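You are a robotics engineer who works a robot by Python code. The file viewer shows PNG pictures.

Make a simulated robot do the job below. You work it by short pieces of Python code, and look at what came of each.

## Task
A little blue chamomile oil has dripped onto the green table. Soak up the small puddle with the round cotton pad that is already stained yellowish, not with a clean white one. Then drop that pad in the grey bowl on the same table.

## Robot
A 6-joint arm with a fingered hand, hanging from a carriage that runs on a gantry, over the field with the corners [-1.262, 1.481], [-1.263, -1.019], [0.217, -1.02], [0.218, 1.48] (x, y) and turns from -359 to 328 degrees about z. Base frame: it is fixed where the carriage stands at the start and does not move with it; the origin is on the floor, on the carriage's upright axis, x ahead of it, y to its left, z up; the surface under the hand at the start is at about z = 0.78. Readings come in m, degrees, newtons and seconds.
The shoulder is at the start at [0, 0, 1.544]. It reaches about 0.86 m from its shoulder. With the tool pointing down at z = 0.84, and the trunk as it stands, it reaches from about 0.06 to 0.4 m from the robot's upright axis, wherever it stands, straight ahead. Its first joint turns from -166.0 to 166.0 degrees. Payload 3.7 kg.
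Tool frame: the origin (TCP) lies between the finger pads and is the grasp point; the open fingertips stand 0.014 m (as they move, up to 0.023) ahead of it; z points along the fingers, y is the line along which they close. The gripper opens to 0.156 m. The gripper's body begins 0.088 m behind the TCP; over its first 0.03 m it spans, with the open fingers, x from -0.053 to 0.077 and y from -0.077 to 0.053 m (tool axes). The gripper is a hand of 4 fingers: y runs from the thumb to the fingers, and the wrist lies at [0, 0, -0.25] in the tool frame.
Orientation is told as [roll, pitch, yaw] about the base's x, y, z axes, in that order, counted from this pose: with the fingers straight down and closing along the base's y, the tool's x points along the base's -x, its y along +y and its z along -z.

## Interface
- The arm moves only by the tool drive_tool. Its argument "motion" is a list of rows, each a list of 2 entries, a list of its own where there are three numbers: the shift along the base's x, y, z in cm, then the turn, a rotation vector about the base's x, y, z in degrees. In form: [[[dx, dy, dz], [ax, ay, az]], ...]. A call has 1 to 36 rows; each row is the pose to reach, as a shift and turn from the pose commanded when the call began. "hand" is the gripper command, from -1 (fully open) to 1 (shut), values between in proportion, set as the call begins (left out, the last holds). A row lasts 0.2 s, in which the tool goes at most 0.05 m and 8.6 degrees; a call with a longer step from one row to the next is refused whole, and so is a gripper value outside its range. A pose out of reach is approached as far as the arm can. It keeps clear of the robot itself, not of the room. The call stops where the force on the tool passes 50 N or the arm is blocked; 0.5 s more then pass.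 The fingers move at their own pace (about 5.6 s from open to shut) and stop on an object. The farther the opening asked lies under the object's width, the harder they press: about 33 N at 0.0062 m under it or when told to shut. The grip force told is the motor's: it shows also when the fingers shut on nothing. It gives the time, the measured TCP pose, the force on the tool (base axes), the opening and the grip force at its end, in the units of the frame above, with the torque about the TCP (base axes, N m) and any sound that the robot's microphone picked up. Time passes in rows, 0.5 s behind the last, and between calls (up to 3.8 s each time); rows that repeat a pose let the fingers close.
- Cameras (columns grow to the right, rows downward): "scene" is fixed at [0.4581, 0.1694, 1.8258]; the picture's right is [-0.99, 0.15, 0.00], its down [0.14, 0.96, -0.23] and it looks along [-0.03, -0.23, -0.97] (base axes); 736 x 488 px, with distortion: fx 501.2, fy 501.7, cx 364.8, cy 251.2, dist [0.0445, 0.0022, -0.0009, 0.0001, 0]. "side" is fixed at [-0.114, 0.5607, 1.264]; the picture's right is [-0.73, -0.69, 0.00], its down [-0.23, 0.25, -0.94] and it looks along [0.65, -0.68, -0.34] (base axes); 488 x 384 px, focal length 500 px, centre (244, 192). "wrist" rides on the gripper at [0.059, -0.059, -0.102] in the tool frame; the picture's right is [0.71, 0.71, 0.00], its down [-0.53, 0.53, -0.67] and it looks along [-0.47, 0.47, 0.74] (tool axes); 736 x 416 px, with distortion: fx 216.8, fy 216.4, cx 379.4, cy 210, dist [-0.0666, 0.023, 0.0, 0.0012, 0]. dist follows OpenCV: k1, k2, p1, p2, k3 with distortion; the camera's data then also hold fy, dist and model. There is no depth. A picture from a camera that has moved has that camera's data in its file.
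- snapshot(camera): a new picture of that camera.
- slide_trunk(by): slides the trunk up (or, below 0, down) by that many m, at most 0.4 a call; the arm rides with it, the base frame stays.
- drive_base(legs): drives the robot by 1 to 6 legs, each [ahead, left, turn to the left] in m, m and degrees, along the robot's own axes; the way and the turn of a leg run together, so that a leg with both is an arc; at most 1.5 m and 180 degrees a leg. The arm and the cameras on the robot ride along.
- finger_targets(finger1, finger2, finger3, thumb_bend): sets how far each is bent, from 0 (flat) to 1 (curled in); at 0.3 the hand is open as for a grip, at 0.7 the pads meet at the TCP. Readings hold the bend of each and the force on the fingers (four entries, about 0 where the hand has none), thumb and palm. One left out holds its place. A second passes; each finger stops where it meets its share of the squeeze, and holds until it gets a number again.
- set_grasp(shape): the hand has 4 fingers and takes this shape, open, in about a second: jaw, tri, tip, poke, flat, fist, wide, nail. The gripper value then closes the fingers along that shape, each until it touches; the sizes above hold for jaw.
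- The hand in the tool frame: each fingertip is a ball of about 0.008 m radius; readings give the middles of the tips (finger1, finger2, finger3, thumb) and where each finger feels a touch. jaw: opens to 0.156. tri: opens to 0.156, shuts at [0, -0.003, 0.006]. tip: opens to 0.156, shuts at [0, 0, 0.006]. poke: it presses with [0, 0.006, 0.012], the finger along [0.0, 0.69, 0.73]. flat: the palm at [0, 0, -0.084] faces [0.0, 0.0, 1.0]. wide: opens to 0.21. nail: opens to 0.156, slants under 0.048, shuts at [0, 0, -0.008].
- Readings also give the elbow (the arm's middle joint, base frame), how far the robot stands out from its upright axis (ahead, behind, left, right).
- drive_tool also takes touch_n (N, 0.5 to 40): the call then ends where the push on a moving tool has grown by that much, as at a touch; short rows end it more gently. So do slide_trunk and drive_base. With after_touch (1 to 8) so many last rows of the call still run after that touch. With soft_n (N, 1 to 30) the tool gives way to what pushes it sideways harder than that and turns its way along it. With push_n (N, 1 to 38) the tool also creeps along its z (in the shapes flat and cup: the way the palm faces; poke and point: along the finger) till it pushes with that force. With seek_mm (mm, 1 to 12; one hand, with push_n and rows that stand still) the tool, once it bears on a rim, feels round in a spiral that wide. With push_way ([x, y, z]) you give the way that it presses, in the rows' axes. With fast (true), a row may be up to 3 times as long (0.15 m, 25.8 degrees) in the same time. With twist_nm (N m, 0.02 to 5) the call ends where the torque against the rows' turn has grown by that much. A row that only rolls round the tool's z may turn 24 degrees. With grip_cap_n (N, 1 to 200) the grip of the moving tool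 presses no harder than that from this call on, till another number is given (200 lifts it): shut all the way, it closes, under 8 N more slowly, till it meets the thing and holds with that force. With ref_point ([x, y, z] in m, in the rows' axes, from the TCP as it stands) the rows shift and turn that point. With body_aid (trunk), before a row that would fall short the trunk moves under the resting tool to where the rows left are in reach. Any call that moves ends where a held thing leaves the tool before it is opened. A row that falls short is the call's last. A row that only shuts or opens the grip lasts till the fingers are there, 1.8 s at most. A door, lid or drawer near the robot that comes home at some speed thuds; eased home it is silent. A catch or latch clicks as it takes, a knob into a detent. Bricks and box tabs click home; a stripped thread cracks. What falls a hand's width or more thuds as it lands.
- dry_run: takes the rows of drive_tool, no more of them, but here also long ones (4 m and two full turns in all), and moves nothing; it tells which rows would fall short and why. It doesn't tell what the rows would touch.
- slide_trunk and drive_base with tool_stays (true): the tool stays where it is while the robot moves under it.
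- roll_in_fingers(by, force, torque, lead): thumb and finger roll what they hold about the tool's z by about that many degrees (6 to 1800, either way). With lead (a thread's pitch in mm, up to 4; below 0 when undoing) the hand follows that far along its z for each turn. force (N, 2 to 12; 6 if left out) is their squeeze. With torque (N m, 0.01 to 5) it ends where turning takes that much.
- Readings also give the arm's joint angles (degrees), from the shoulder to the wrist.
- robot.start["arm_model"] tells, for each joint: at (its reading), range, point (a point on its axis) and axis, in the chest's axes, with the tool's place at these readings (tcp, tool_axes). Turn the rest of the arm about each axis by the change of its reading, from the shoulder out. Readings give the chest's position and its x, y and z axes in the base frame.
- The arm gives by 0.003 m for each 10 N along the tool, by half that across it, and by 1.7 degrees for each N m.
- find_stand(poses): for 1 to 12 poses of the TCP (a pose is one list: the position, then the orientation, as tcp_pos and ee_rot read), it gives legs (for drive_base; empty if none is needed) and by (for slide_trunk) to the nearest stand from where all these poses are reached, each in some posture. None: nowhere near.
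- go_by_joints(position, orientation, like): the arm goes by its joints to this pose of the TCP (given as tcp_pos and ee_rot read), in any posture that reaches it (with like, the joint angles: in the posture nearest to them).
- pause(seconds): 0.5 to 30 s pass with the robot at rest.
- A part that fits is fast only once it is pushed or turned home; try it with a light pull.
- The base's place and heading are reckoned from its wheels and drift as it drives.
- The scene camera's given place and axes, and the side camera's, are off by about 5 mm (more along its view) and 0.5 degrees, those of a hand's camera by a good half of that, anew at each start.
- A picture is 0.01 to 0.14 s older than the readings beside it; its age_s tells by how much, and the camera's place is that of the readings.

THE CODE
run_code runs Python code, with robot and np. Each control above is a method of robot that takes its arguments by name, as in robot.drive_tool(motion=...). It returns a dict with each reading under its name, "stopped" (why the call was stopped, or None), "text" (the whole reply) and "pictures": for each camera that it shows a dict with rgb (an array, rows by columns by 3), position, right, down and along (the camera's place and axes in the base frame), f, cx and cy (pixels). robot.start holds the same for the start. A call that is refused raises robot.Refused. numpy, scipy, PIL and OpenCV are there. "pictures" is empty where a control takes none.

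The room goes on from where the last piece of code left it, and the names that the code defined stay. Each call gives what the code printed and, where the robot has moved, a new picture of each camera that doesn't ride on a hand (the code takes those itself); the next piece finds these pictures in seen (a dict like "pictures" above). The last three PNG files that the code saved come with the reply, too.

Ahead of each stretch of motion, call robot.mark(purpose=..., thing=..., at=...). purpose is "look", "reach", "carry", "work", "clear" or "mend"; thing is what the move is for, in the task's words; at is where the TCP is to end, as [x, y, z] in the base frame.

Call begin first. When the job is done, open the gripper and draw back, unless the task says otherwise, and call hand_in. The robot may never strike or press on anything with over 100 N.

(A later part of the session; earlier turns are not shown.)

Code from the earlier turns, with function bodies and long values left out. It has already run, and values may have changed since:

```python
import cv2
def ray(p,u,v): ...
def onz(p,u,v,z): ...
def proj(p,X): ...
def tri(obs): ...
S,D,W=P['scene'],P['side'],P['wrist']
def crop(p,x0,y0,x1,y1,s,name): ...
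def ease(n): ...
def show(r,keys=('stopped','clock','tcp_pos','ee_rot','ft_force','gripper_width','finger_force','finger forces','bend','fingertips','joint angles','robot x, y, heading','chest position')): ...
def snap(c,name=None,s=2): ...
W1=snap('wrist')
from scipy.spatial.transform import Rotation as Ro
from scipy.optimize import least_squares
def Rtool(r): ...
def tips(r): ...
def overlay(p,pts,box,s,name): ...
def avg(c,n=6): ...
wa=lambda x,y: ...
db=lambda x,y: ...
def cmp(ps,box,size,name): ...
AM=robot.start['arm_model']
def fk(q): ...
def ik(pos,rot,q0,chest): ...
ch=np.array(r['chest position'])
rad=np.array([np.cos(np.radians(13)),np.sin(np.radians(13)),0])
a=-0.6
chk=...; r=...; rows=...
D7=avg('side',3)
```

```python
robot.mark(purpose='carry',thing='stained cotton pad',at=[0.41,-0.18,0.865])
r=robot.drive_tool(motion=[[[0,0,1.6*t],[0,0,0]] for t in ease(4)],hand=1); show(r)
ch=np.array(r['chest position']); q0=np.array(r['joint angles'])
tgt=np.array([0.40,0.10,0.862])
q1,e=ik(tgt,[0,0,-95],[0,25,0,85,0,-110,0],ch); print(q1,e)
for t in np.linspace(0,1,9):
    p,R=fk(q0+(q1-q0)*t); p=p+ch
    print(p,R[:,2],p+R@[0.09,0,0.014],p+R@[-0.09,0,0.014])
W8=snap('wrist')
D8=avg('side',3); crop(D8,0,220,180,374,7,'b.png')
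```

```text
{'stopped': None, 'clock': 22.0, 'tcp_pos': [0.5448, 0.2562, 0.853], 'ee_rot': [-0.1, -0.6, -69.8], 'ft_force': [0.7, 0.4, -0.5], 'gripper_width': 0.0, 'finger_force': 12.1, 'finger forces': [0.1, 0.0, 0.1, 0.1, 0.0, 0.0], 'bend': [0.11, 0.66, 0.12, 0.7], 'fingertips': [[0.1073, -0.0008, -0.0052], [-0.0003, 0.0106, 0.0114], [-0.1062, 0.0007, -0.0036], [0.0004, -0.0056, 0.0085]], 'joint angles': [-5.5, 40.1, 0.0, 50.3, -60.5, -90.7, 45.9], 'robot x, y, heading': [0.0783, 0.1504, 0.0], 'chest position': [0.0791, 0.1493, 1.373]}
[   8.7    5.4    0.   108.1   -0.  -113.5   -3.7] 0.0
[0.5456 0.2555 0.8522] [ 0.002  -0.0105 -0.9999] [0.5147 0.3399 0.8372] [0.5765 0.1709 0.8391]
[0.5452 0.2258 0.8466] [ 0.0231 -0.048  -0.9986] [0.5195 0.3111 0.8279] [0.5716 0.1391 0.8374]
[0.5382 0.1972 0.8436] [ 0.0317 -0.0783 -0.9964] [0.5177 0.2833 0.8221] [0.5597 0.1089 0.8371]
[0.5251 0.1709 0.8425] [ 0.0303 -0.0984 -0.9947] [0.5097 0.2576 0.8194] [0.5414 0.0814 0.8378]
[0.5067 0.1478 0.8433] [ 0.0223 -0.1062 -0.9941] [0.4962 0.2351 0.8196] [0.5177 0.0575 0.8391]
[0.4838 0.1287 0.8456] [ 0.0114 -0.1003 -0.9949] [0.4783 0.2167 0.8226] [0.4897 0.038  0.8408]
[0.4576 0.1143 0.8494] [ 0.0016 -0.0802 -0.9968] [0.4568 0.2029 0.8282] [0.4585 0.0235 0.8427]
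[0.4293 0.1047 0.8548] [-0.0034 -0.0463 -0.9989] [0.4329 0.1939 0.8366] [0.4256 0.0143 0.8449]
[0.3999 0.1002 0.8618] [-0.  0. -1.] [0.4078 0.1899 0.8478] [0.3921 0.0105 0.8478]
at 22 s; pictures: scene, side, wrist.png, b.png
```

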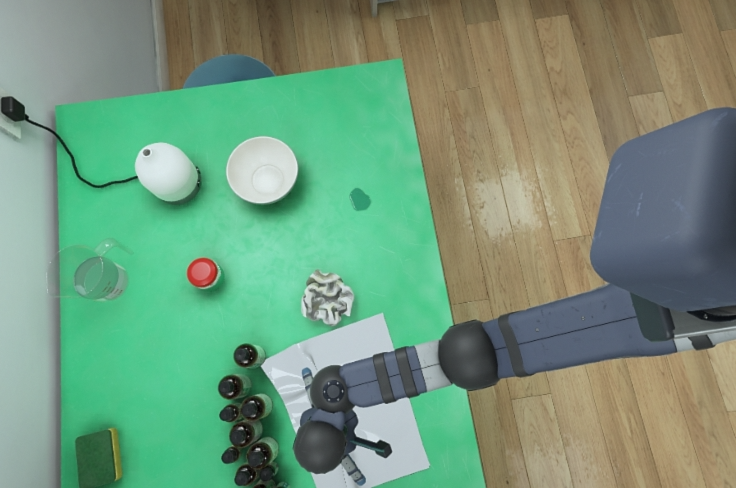

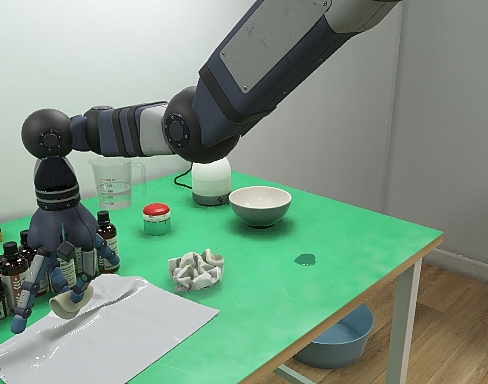

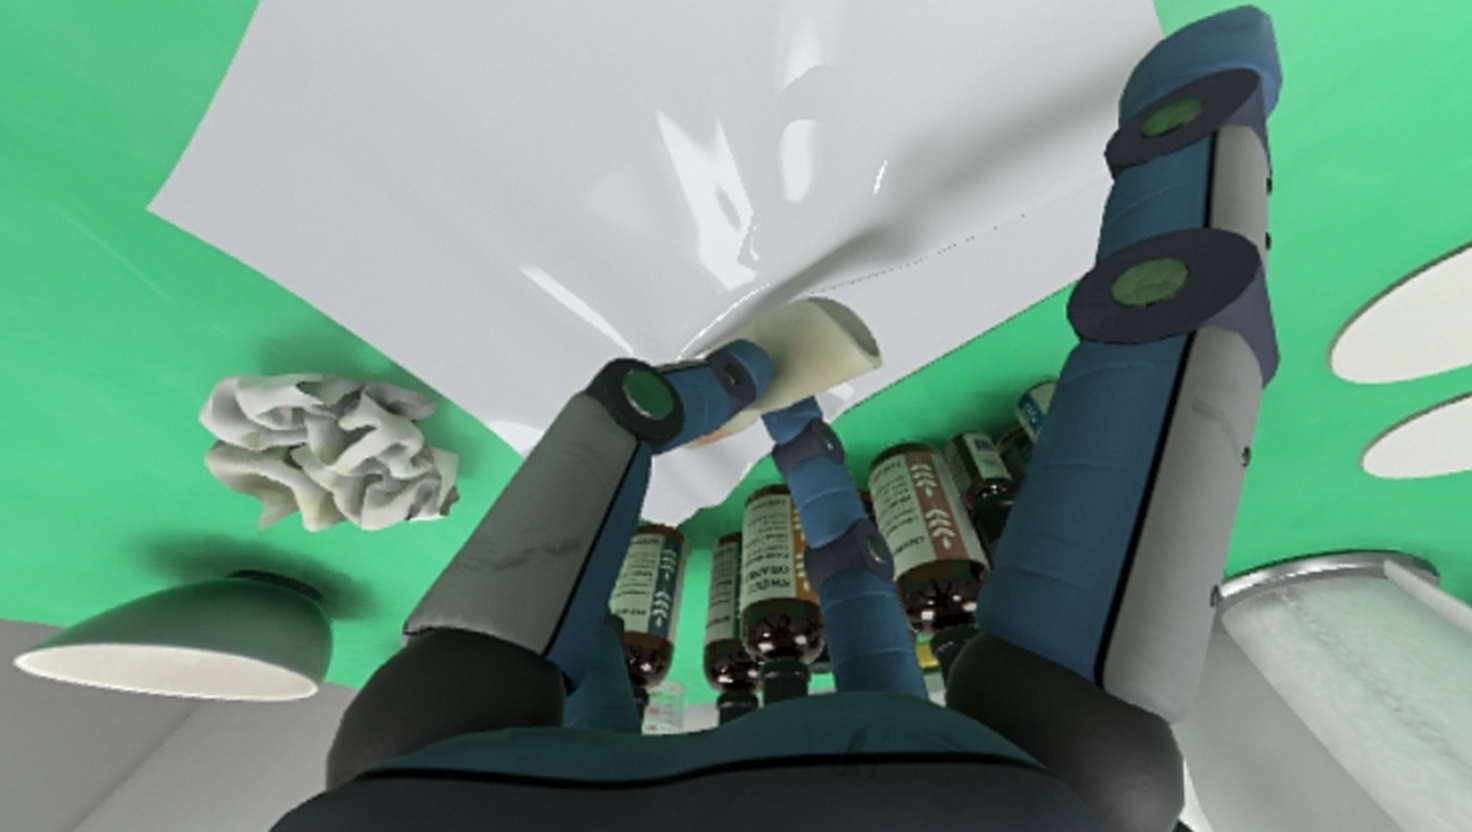

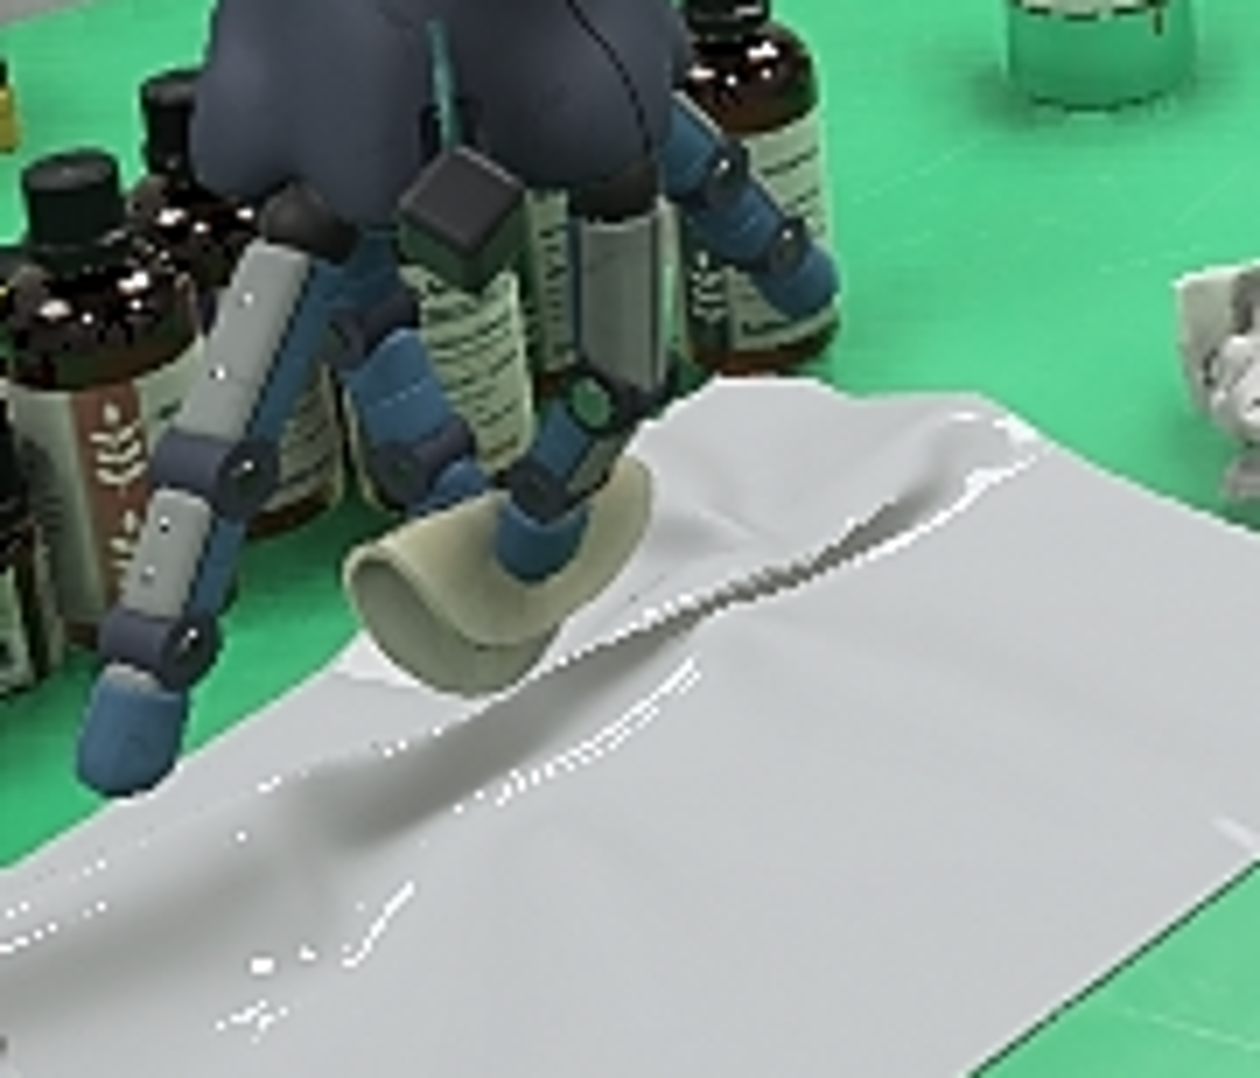

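```python
for tgt in ([0.41,0.19,0.867],[0.44,0.19,0.877],[0.47,0.19,0.889]):
    q1,e=ik(np.array(tgt),[0,0,-95],[0,25,0,85,0,-110,0],ch); print(tgt,q1,e)
    for t in np.linspace(0,1,7):
        p,R=fk(q0+(q1-q0)*t); p=p+ch
        print('  ',p,p+R@[0.09,0,0.014],p+R@[-0.09,0,0.014])
for z in (0.781,):
    print('puddle',onz(S,359.7,199,z),onz(D,305-3,259+2,z),onz(D,305,259,z))
print('bowl',tri([(S,262.3,170),(D,260-3,197.3+2)]))
# bowl rim from wrist pictures
print(onz(W8,15/2,660/2,0.85),onz(W8,318/2,690/2,0.85),onz(W1,83/2,622/2,0.85),onz(W1,342/2,660/2,0.85))
```

```text
[0.41, 0.19, 0.867] [  -7.     7.1    0.   107.1   -0.  -114.2   12. ] 0.0
   [0.5456 0.2555 0.8522] [0.5147 0.3399 0.8372] [0.5765 0.1709 0.8391]
   [0.5416 0.237  0.847 ] [0.5177 0.3226 0.8271] [0.5664 0.1497 0.8389]
   [0.5286 0.22   0.8457] [0.5116 0.3065 0.8229] [0.5466 0.1309 0.8406]
   [0.5074 0.2059 0.8474] [0.4973 0.2933 0.8237] [0.5185 0.1156 0.8433]
   [0.4795 0.1958 0.8516] [0.476 0.284 0.829] [0.4838 0.105  0.8463]
   [0.4465 0.1904 0.8581] [0.449  0.2793 0.8387] [0.4444 0.0997 0.8494]
   [0.4101 0.1899 0.867 ] [0.418  0.2796 0.853 ] [0.4023 0.1003 0.853 ]
[0.44, 0.19, 0.877] [  -6.4   12.4    0.   102.2   -0.  -114.5   11.4] 0.0
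   [0.5456 0.2555 0.8522] [0.5147 0.3399 0.8372] [0.5765 0.1709 0.8391]
   [0.5459 0.2364 0.8507] [0.522  0.322  0.8308] [0.5707 0.1491 0.8427]
   [0.5375 0.219  0.8525] [0.5207 0.3055 0.8296] [0.5556 0.1299 0.8475]
   [0.5214 0.2048 0.8564] [0.5114 0.2921 0.8326] [0.5325 0.1145 0.8525]
   [0.4989 0.1948 0.862 ] [0.4953 0.2829 0.8393] [0.5031 0.1039 0.8568]
   [0.4714 0.1897 0.8689] [0.4739 0.2786 0.8495] [0.4692 0.099  0.8603]
   [0.4406 0.1898 0.8773] [0.4485 0.2795 0.8634] [0.4328 0.1002 0.8633]
[0.47, 0.19, 0.889] [  -5.9   17.7    0.    96.9   -0.  -114.7   11. ] 0.0
   [0.5456 0.2555 0.8522] [0.5147 0.3399 0.8372] [0.5765 0.1709 0.8391]
   [0.5498 0.236  0.8542] [0.5259 0.3216 0.8343] [0.5746 0.1487 0.8462]
   [0.5458 0.2183 0.8589] [0.529  0.3048 0.8359] [0.5638 0.1291 0.854 ]
   [0.5344 0.2039 0.8652] [0.5244 0.2912 0.8412] [0.5454 0.1136 0.8613]
   [0.5168 0.1939 0.8723] [0.5134 0.282  0.8495] [0.521  0.1031 0.8672]
   [0.4946 0.189  0.8801] [0.4972 0.278  0.8606] [0.4923 0.0984 0.8716]
   [0.4694 0.1896 0.8886] [0.4774 0.2792 0.8746] [0.4614 0.1    0.8747]
puddle [ 0.4156 -0.1929  0.781 ] [ 0.4286 -0.186   0.781 ] [ 0.4294 -0.1973  0.781 ]
bowl (array([ 0.6119, -0.2574,  0.8498]), [array([-1.2,  1.8]), array([ 1.9, -0.4])])
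[ 0.5438 -0.2775  0.85  ] [ 0.681  -0.2275  0.85  ] [ 0.545  -0.2843  0.85  ] [ 0.6792 -0.2257  0.85  ]
at 22 s; pictures: none, as the robot has not moved
```

```python
robot.mark(purpose='carry',thing='stained cotton pad',at=[0.485,-0.15,0.879])
tgt=[0.455,0.19,0.879]
q1,e=ik(np.array(tgt),[0,0,-95],[0,25,0,85,0,-110,0],ch); print(q1)
r=robot.go_by_joints(position=tgt,orientation=[0,0,-95],like=[float(x) for x in q1]); show(r)
if not r['stopped'] and r['tcp_pos'][2]>0.872:
    r=robot.drive_base(legs=[[0.03,-0.34,0]]); print(r['text'])
W9=snap('wrist')
D9=avg('side',3); crop(D9,190,130,370,290,7,'b.png')
```

```text
[  -6.2   14.9    0.    99.    -0.  -113.9   11.2]
Traceback (most recent call last):
  File "code18", line 5, in <module>
    r=robot.go_by_joints(position=tgt,orientation=[0,0,-95],like=[float(x) for x in q1]); show(r)
Refused: it found no way there; nothing moved
at 22 s; pictures: scene, side
```

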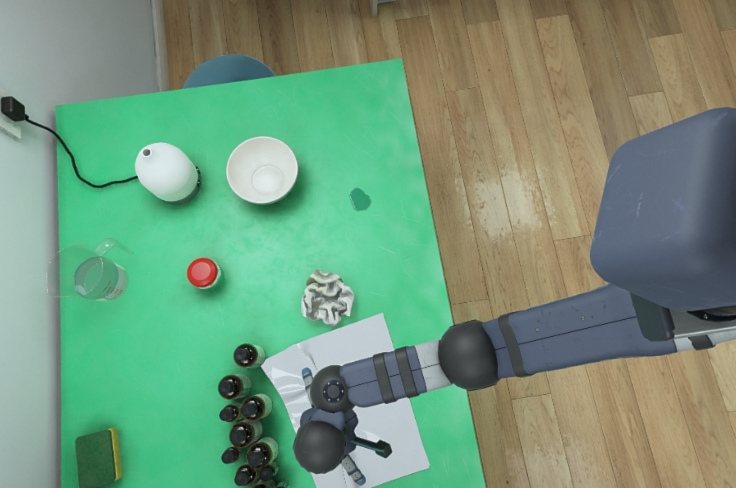

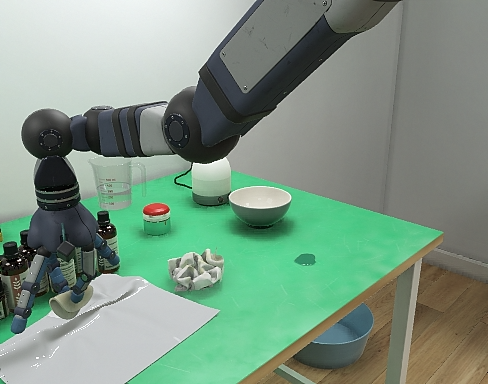

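```python
robot.mark(purpose='carry',thing='stained cotton pad',at=[0.49,-0.15,0.88])
tgt=[0.49,0.20,0.880]
q1,e=ik(np.array(tgt),[0,0,-95],[0,25,0,85,0,-110,0],ch); print(q1)
print(np.array([fk(q0+(q1-q0)*t)[0]+ch for t in np.linspace(0,1,7)]))
try:
    r=robot.go_by_joints(position=tgt,orientation=[0,0,-95],like=[float(x) for x in q1]); print(r['text'])
except robot.Refused as ex:
    print('refused',ex)
W9=snap('wrist')
crop(D,150,230,240,310,10,'a.png'); crop(seen['scene'],290,260,370,335,10,'b.png')
```

```text
[  -7.    20.8    0.    90.2   -0.  -110.9   12. ]
[[0.5456 0.2555 0.8522]
 [0.5506 0.2397 0.8536]
 [0.5488 0.2252 0.8572]
 [0.5408 0.2132 0.862 ]
 [0.5276 0.2045 0.8676]
 [0.5104 0.1999 0.8736]
 [0.4904 0.1998 0.8802]]
refused it found no way there; nothing moved
at 22 s; pictures: scene, side, wrist.png, a.png, b.png
```

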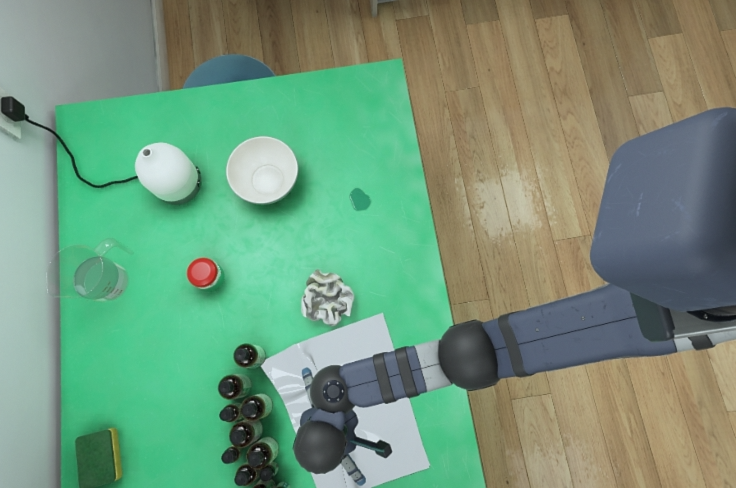

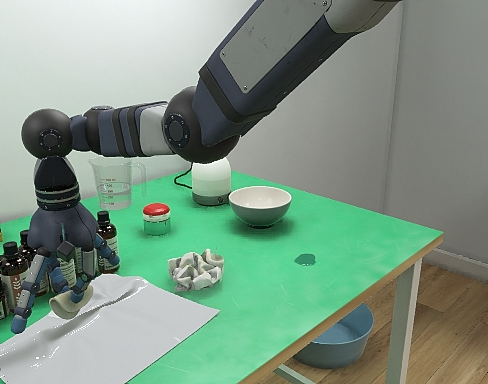

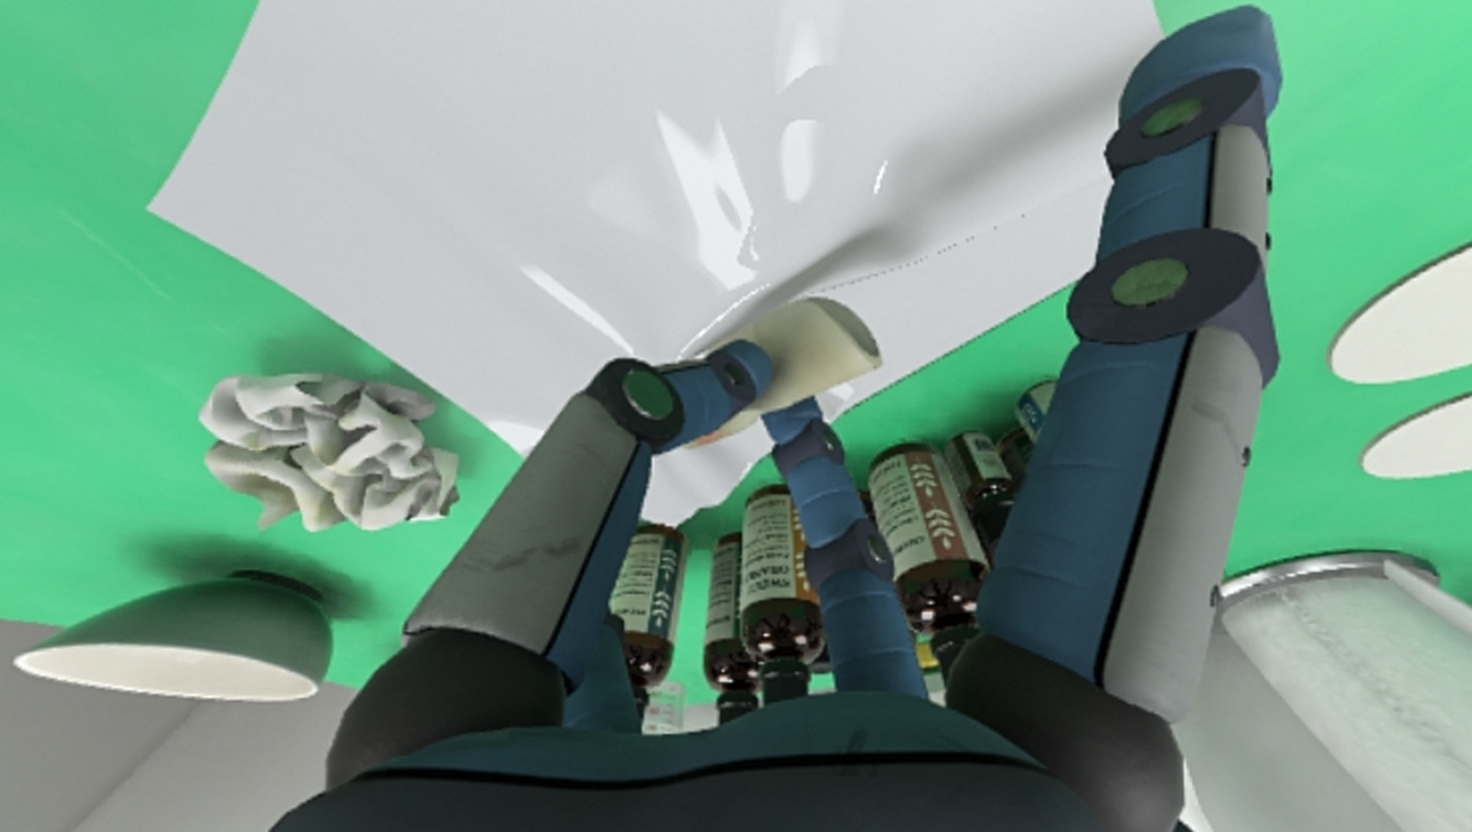

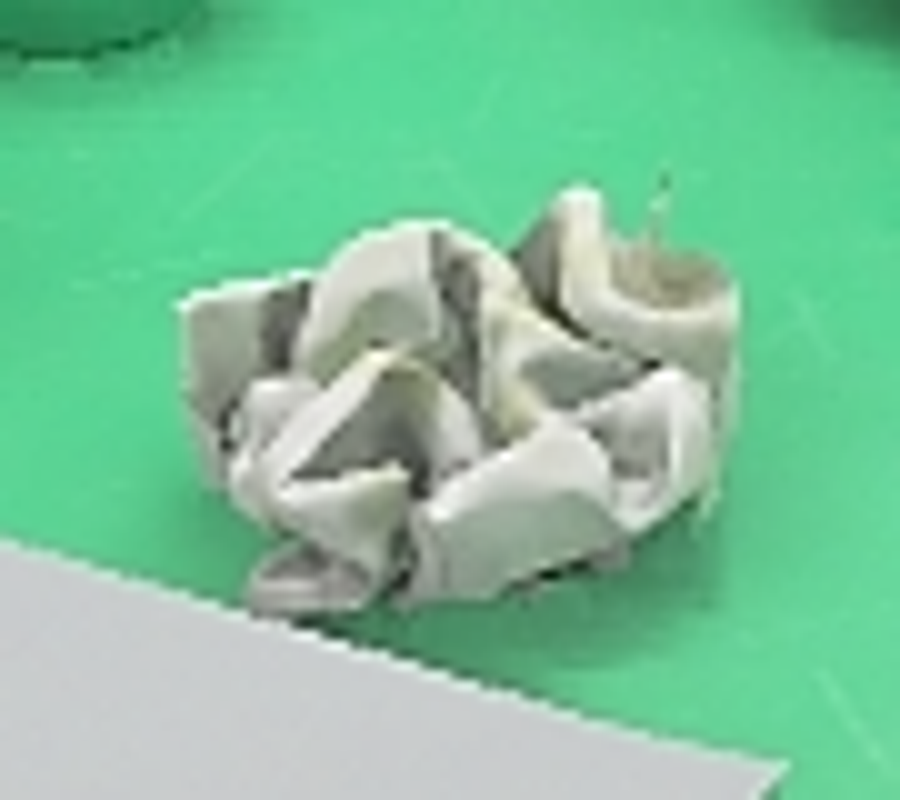

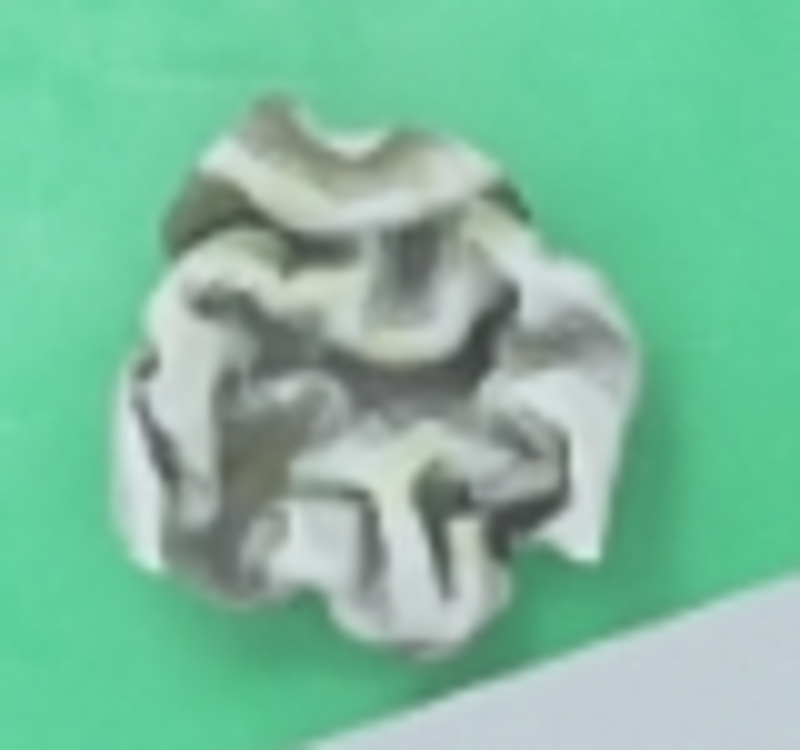

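```python
robot.mark(purpose='carry',thing='stained cotton pad',at=[0.42,-0.18,0.855])
r=robot.slide_trunk(by=0.085); show(r)
if not r['stopped']:
    r=robot.drive_base(legs=[[0.0,-0.32,0]]); show(r)
ch=np.array(r['chest position'])
def Rc(r): return Ro.from_euler('xyz',r['ee_rot'],degrees=True)
def mkrows(r,poses):
    p0=np.array(r['tcp_pos']);R0=Rc(r)
    return [[[float(x) for x in (p-p0)*100],[float(x) for x in (R*R0.inv()).as_rotvec(degrees=True)]] for p,R in poses]
def ori(p,yaw,lat=0,out=0):
    u=np.r_[(p-ch)[:2],0];u/=np.linalg.norm(u);v=np.cross([0,0,1],u)
    return Ro.from_rotvec(u*lat,degrees=True)*Ro.from_rotvec(-v*out,degrees=True)*Ro.from_euler('z',yaw,degrees=True)
def simq(r,poses):
    q=np.array(r['joint angles'])
    for p,R in poses:
        q,e=ik(p,R.as_euler('xyz',degrees=True),q,ch); print(p,q,e)
p0=np.array(r['tcp_pos']); p1=np.array([0.42,-0.18,0.855])
poses=[(p0+(p1-p0)*t, ori(p0+(p1-p0)*t,r['ee_rot'][2]+(-95-r['ee_rot'][2])*t,lat=-0.6+1.8*min(1,2*t))) for t in ease(8)]
simq(r,poses); rows=mkrows(r,poses)
chk=robot.dry_run(motion=rows)['text']; print(chk)
if chk.startswith('every') and not r['stopped']:
    r=robot.drive_tool(motion=rows); print(r['text'])
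W9=snap('wrist')
D9=avg('side',3); crop(D9,220,140,390,290,7,'b.png')
```

```text
{'stopped': None, 'clock': 23.6, 'tcp_pos': [0.5439, 0.2571, 0.9374], 'ee_rot': [-0.1, -0.5, -69.8], 'ft_force': [-0.6, 0.3, -0.7], 'gripper_width': 0.0, 'finger_force': 12.1, 'finger forces': [0.1, 0.0, 0.0, 0.1, 0.0, 0.0], 'bend': [0.26, 0.66, 0.26, 0.7], 'fingertips': [[0.0901, -0.0005, 0.0049], [-0.0003, 0.0106, 0.0114], [-0.0898, 0.0001, 0.0048], [0.0004, -0.0056, 0.0085]], 'joint angles': [-5.6, 40.0, 0.0, 50.3, -59.7, -90.6, 45.1], 'robot x, y, heading': [0.0783, 0.1504, 0.0], 'chest position': [0.0784, 0.1506, 1.4597]}
{'stopped': None, 'clock': 25.9, 'tcp_pos': [0.5456, -0.0618, 0.9381], 'ee_rot': [-0.1, -0.5, -69.8], 'ft_force': [-0.7, -0.9, -0.1], 'gripper_width': 0.0, 'finger_force': 12.4, 'finger forces': [0.0, 0.0, 0.1, 0.0, 0.1, 0.0], 'bend': [0.26, 0.66, 0.26, 0.7], 'fingertips': [[0.0901, -0.0005, 0.0049], [-0.0003, 0.0106, 0.0114], [-0.0898, 0.0001, 0.0048], [0.0004, -0.0056, 0.0085]], 'joint angles': [-5.6, 40.1, 0.0, 50.2, -59.8, -90.6, 45.3], 'robot x, y, heading': [0.0804, -0.1685, -0.1], 'chest position': [0.0782, -0.1684, 1.46]}
[ 0.5351 -0.0717  0.9311] [ -4.   38.4   0.   51.8 -64.7 -90.3  50.6] 0.0
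[ 0.5201 -0.0858  0.9212] [ -1.6  36.2   0.   53.7 -71.9 -89.9  58.4] 0.0
[ 0.5022 -0.1027  0.9094] [  1.2  33.3   0.   56.4 -78.3 -89.4  65.6] 0.0
[ 0.4828 -0.1209  0.8965] [  4.3  29.9   0.   59.7 -83.  -88.8  71.1] 0.0
[ 0.4634 -0.1391  0.8837] [  7.3  26.    0.   63.6 -84.7 -88.8  73.7] 0.0
[ 0.4455 -0.156   0.8719] [ 10.3  22.1   0.   67.6 -83.8 -88.8  73.3] 0.0
[ 0.4305 -0.1701  0.862 ] [ 12.9  18.4   0.   71.1 -80.4 -88.8  70.3] 0.0
[ 0.42  -0.18   0.855] [ 14.8  15.6   0.   73.9 -76.2 -88.8  66.3] 0.0
every row is in reach
fingertips at the last pose, as now bent (base frame): [[0.428, -0.09, 0.852], [0.43, -0.181, 0.844], [0.412, -0.27, 0.848], [0.415, -0.179, 0.847]]
clock: 27.9
tcp_pos: [0.4189, -0.1819, 0.8541]
ee_rot: [-0.3, 1.3, -94.9]
ft_force: [0.0, 1.2, 0.2]
ft_torque: [-0.02, 0.03, 0.03]
gripper_width: 0.0
finger_force: 12.6
shape: tip
bend: [0.26, 0.66, 0.26, 0.7]
finger forces: [0.0, 0.0, 0.1, 0.0, 0.0, 0.0]
fingertips: [[0.0901, -0.0005, 0.0049], [0.0006, 0.0102, 0.0114], [-0.0898, 0.0001, 0.0048], [0.0004, -0.0056, 0.0085]]
joint angles: [15.0, 15.9, 0.0, 73.4, -78.0, -88.8, 67.9]
elbow: [0.2023, -0.1984, 1.1418]
joints allow a turn about the tool's z of: [100.0, -240.0]
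trunk travel left (down, up): [-0.526, 0.153]
robot x, y, heading: [0.079, -0.1745, -0.0]
stands out: [0.395, 0.094, 0.094, 0.13]
chest position: [0.0783, -0.1689, 1.46]
chest axes: [[1.0, 0.0, 0.0002], [0.0, 1.0, 0.0], [-0.0002, 0.0, 1.0]]
at 28 s; pictures: scene, side, wrist.png, b.png
```

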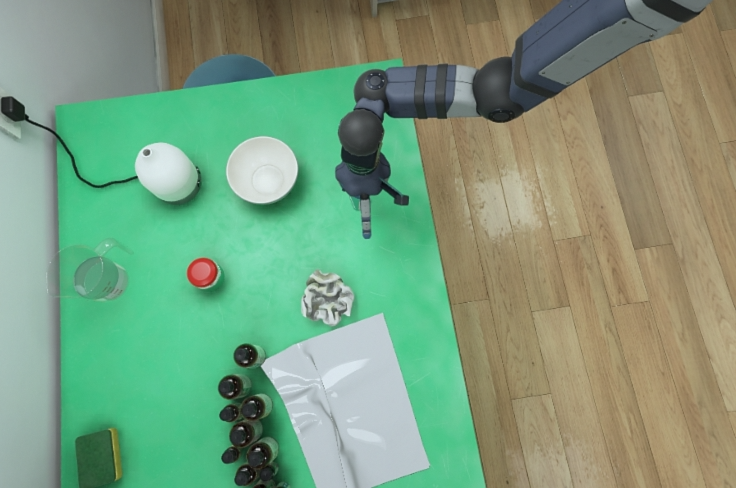

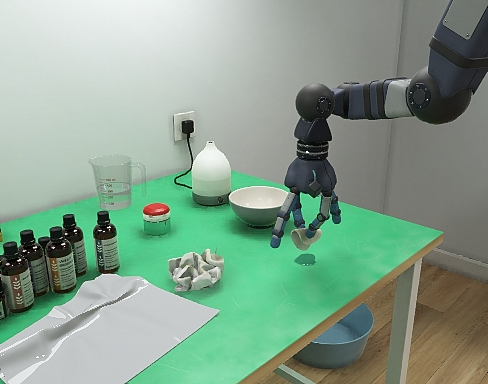

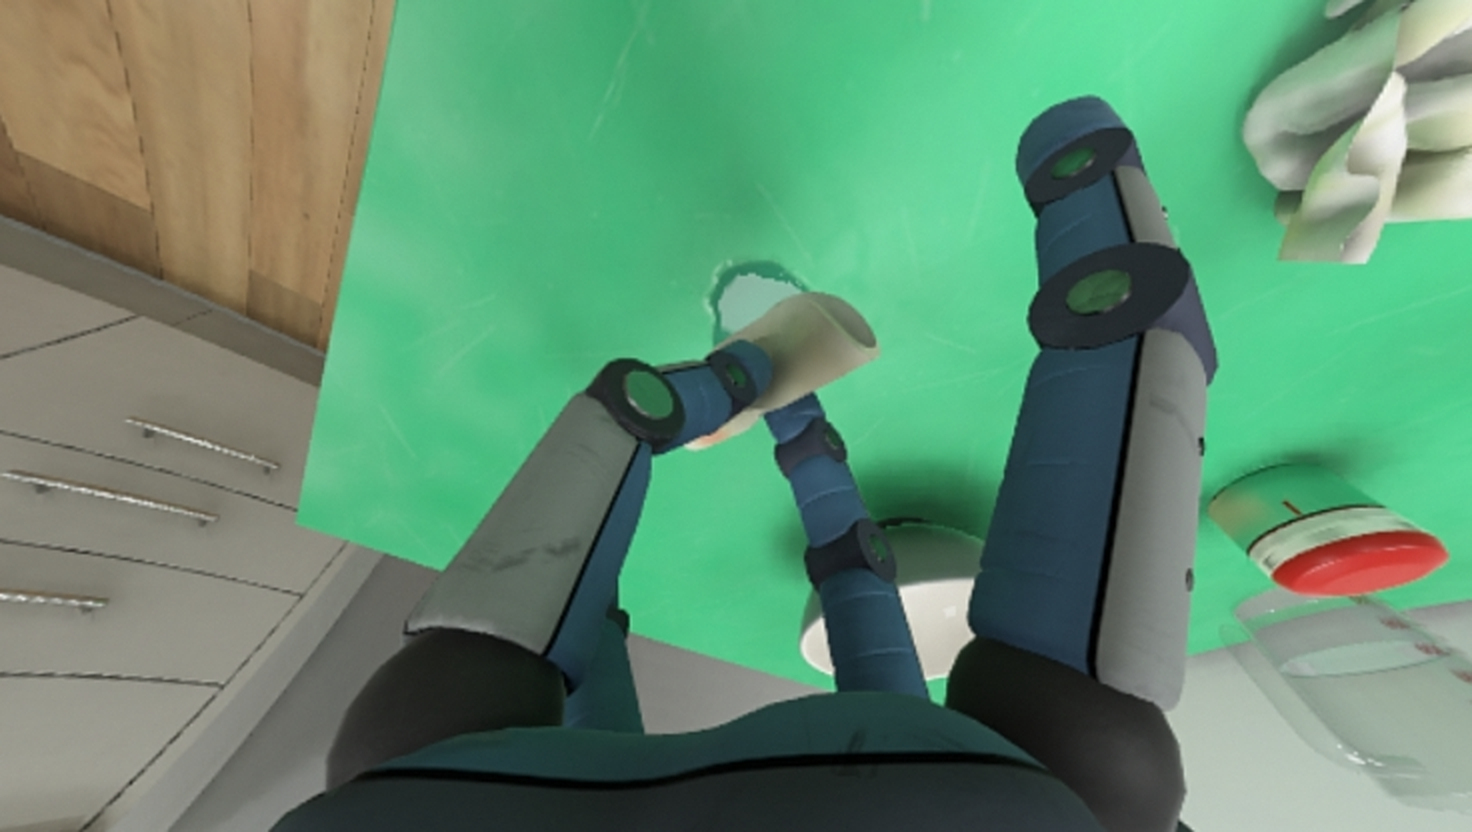

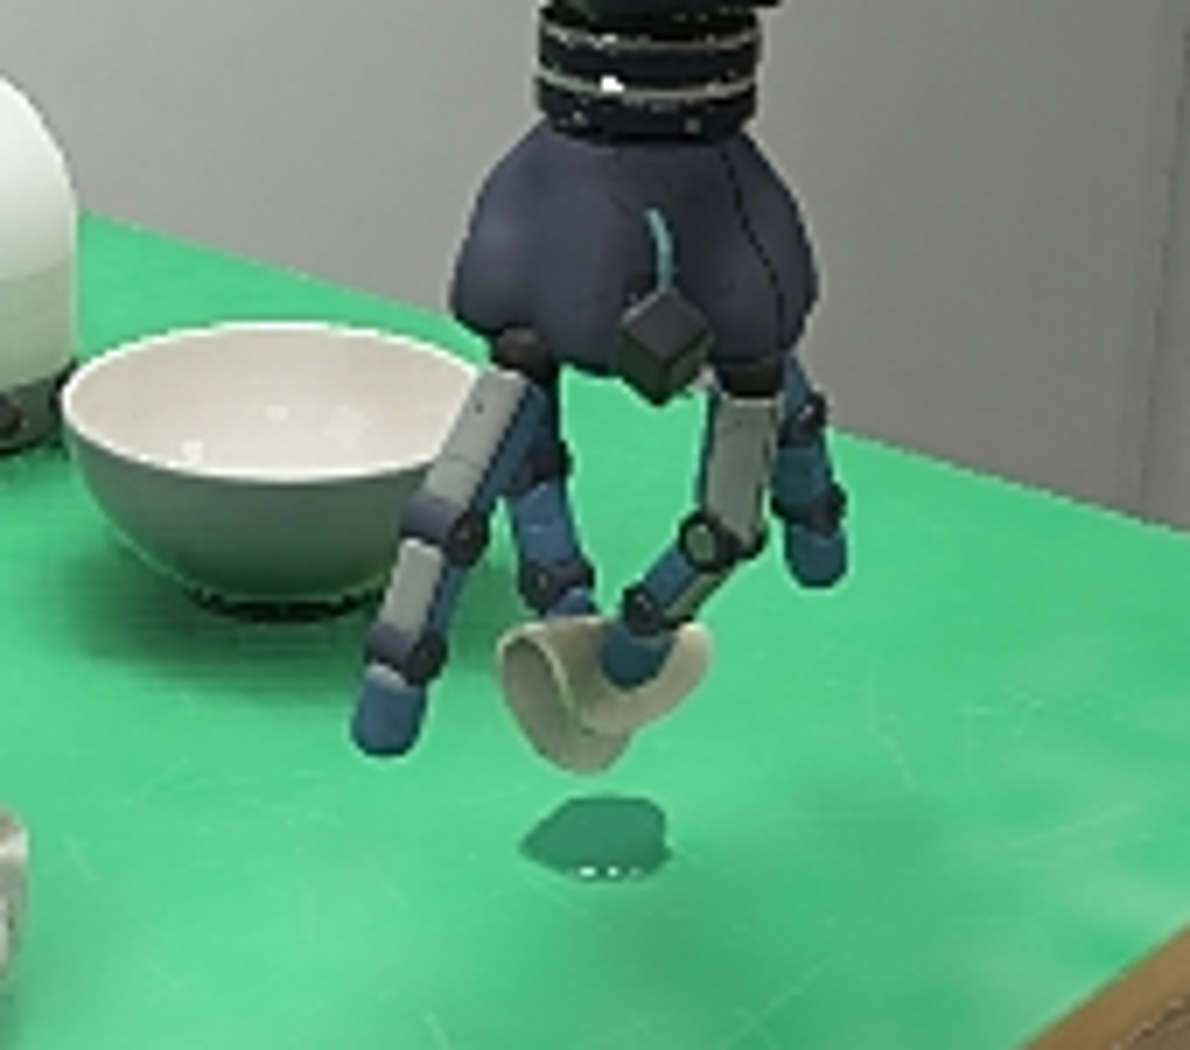

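```python
zt=0.781
g=S['rgb'].astype(float)[...,1]
sub=g[180:220,340:380]; m=(sub<np.median(sub)-22).astype(np.uint8)
m=cv2.resize(m,None,fx=4,fy=4,interpolation=cv2.INTER_NEAREST)
c=max(cv2.findContours(m,cv2.RETR_EXTERNAL,cv2.CHAIN_APPROX_NONE)[0],key=len)[::8,0]
PC=np.array([onz(S,340+(u+.5)/4-.5,180+(v+.5)/4-.5,zt) for u,v in c])
print(PC.mean(0),PC.min(0),PC.max(0))
for u,v in [(708,300),(722,268),(760,261),(790,272),(806,290),(716,340)]:
    print(onz(W9,u/2-.25,v/2-.25,zt))
print('corner',onz(W9,296/2,523/2,zt),onz(S,402,58.5,zt),onz(D,443,232.5,zt))
overlay(W9,np.vstack([PC+[0.006,0.003,0],tips(r)]),(320,100,460,240),7,'a.png')
overlay(D9,np.vstack([PC+[0.006,0.003,0],tips(r)]),(255,195,355,280),10,'b.png')
```

```text
[ 0.4184 -0.1918  0.781 ] [ 0.3925 -0.2206  0.781 ] [ 0.4363 -0.1669  0.781 ]
[ 0.4032 -0.197   0.781 ]
[ 0.3992 -0.1817  0.781 ]
[ 0.4095 -0.1694  0.781 ]
[ 0.4221 -0.165   0.781 ]
[ 0.4328 -0.1664  0.781 ]
[ 0.4177 -0.2109  0.781 ]
corner [ 0.274  -0.5185  0.781 ] [ 0.268  -0.5192  0.781 ] [ 0.2767 -0.5223  0.781 ]
at 28 s; pictures: a.png, b.png
```

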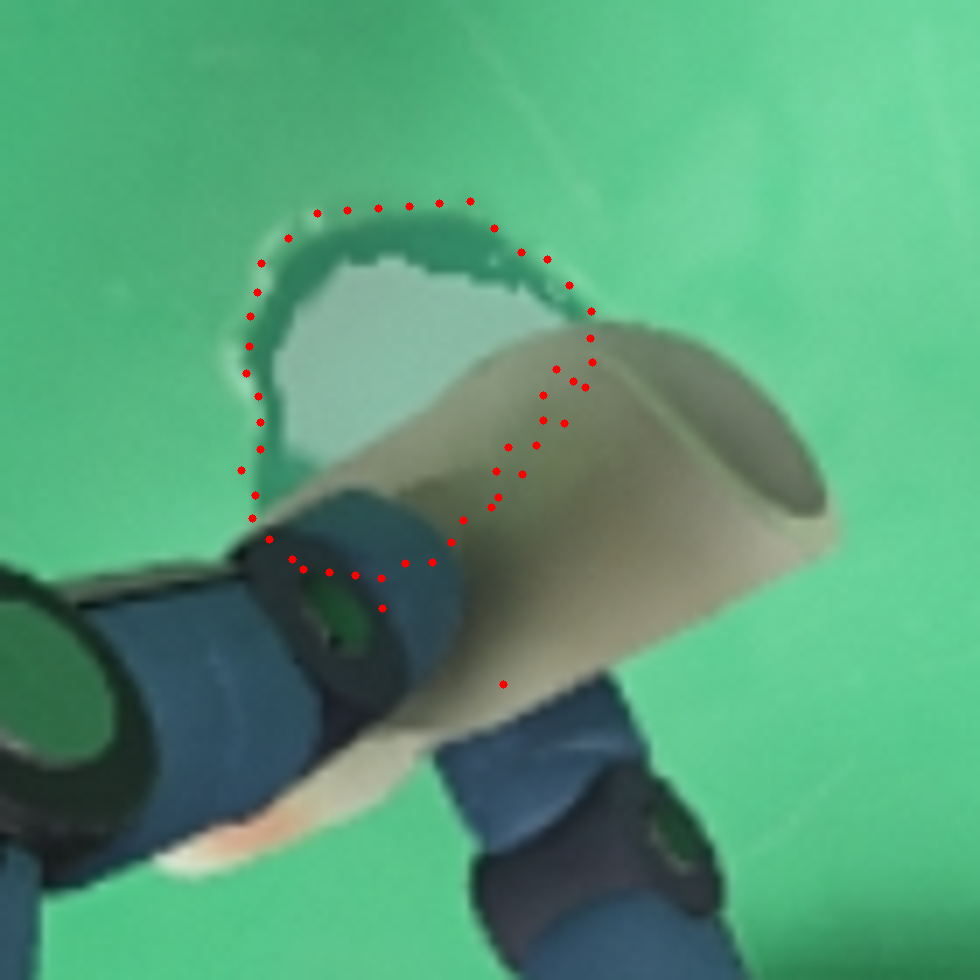

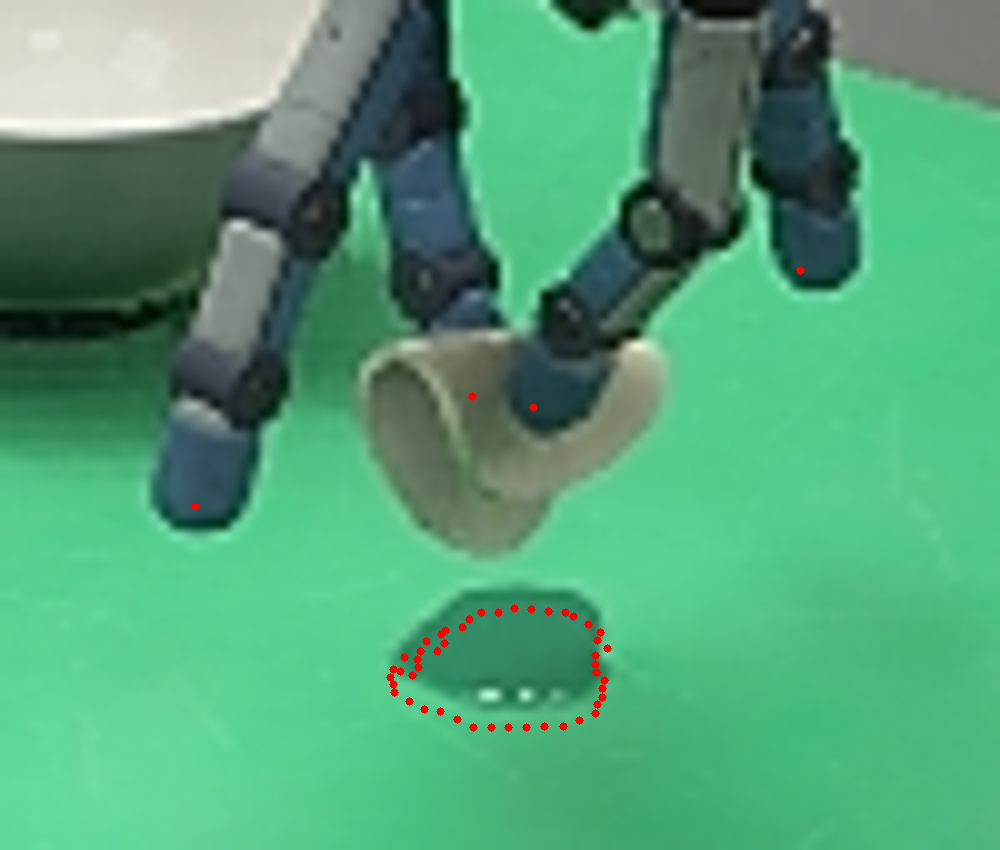

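```python
robot.mark(purpose='work',thing='puddle of blue chamomile oil',at=[0.420,-0.190,0.803])
pts=[[.4165,-.184,.849],[.414,-.186,.844],[.412,-.188,.838],[.4105,-.1895,.831],[.410,-.190,.824],[.412,-.190,.818],[.415,-.190,.813],[.418,-.190,.809]]
poses=[(np.array(p),ori(np.array(p),-95,lat=1.2-0.5*i/7)) for i,p in enumerate(pts)]
simq(r,poses); rows=mkrows(r,poses)
chk=robot.dry_run(motion=rows)['text']; print(chk)
if chk.startswith('every'):
    last=np.array(rows[-1][0])
    rows+=[[list(last+np.array([0.08,0,-0.2])*i),rows[-1][1]] for i in range(1,7)]
    r=robot.drive_tool(motion=rows,touch_n=2.5); print(r['text'])
W10=snap('wrist'); crop(W10,320,110,470,240,7,'a.png')
D10=avg('side',3); crop(D10,255,205,355,290,10,'b.png')
```

```text
[ 0.4165 -0.184   0.849 ] [ 15.   13.1   0.   76.2 -66.8 -88.7  56.8] 0.0
[ 0.414 -0.186  0.844] [ 14.3  10.9   0.   78.2 -56.5 -88.7  47.2] 0.0
[ 0.412 -0.188  0.838] [ 12.4   8.4   0.   80.3 -41.  -88.4  33.6] 0.0
[ 0.4105 -0.1895  0.831 ] [  9.5   6.6   0.   81.1 -23.8 -87.6  19.4] 0.0
[ 0.41  -0.19   0.824] [  7.5   6.2   0.   80.1 -14.1 -86.3  11.6] 0.0
[ 0.412 -0.19   0.818] [  6.4   6.6   0.   78.3  -9.4 -84.9   8. ] 0.0
[ 0.415 -0.19   0.813] [  5.7   7.3   0.   76.3  -6.9 -83.6   6.1] 0.0
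[ 0.418 -0.19   0.809] [  5.3   8.    0.   74.5  -5.3 -82.5   5. ] 0.0
every row is in reach
fingertips at the last pose, as now bent (base frame): [[0.427, -0.099, 0.806], [0.429, -0.188, 0.799], [0.411, -0.278, 0.804], [0.414, -0.188, 0.802]]
clock: 31.8
tcp_pos: [0.4222, -0.1888, 0.8004]
ee_rot: [0.3, 0.5, -95.4]
ft_force: [-1.0, 0.0, 1.1]
ft_torque: [0.06, 0.02, -0.01]
gripper_width: 0.0
finger_force: 12.3
shape: tip
bend: [0.26, 0.66, 0.26, 0.7]
finger forces: [0.1, 0.0, 0.1, 0.0, 0.1, 0.0]
fingertips: [[0.0901, -0.0005, 0.0049], [0.0006, 0.0102, 0.0114], [-0.0898, 0.0001, 0.0048], [0.0003, -0.0053, 0.0067]]
joint angles: [4.2, 9.0, 0.0, 71.4, -3.0, -80.2, 4.1]
elbow: [0.1717, -0.1762, 1.132]
joints allow a turn about the tool's z of: [170.0, -170.0]
trunk travel left (down, up): [-0.526, 0.153]
robot x, y, heading: [0.079, -0.1745, -0.0]
stands out: [0.398, 0.094, 0.094, 0.119]
chest position: [0.0795, -0.1687, 1.4597]
chest axes: [[1.0, 0.0, 0.0], [0.0, 1.0, 0.0], [0.0, 0.0, 1.0]]
stopped in row 14: the force on the tool changed by as much as was asked; the commanded pose now lies on the row's line, as far along as the tool got
at 32 s; pictures: scene, side, wrist.png, a.png, b.png
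```

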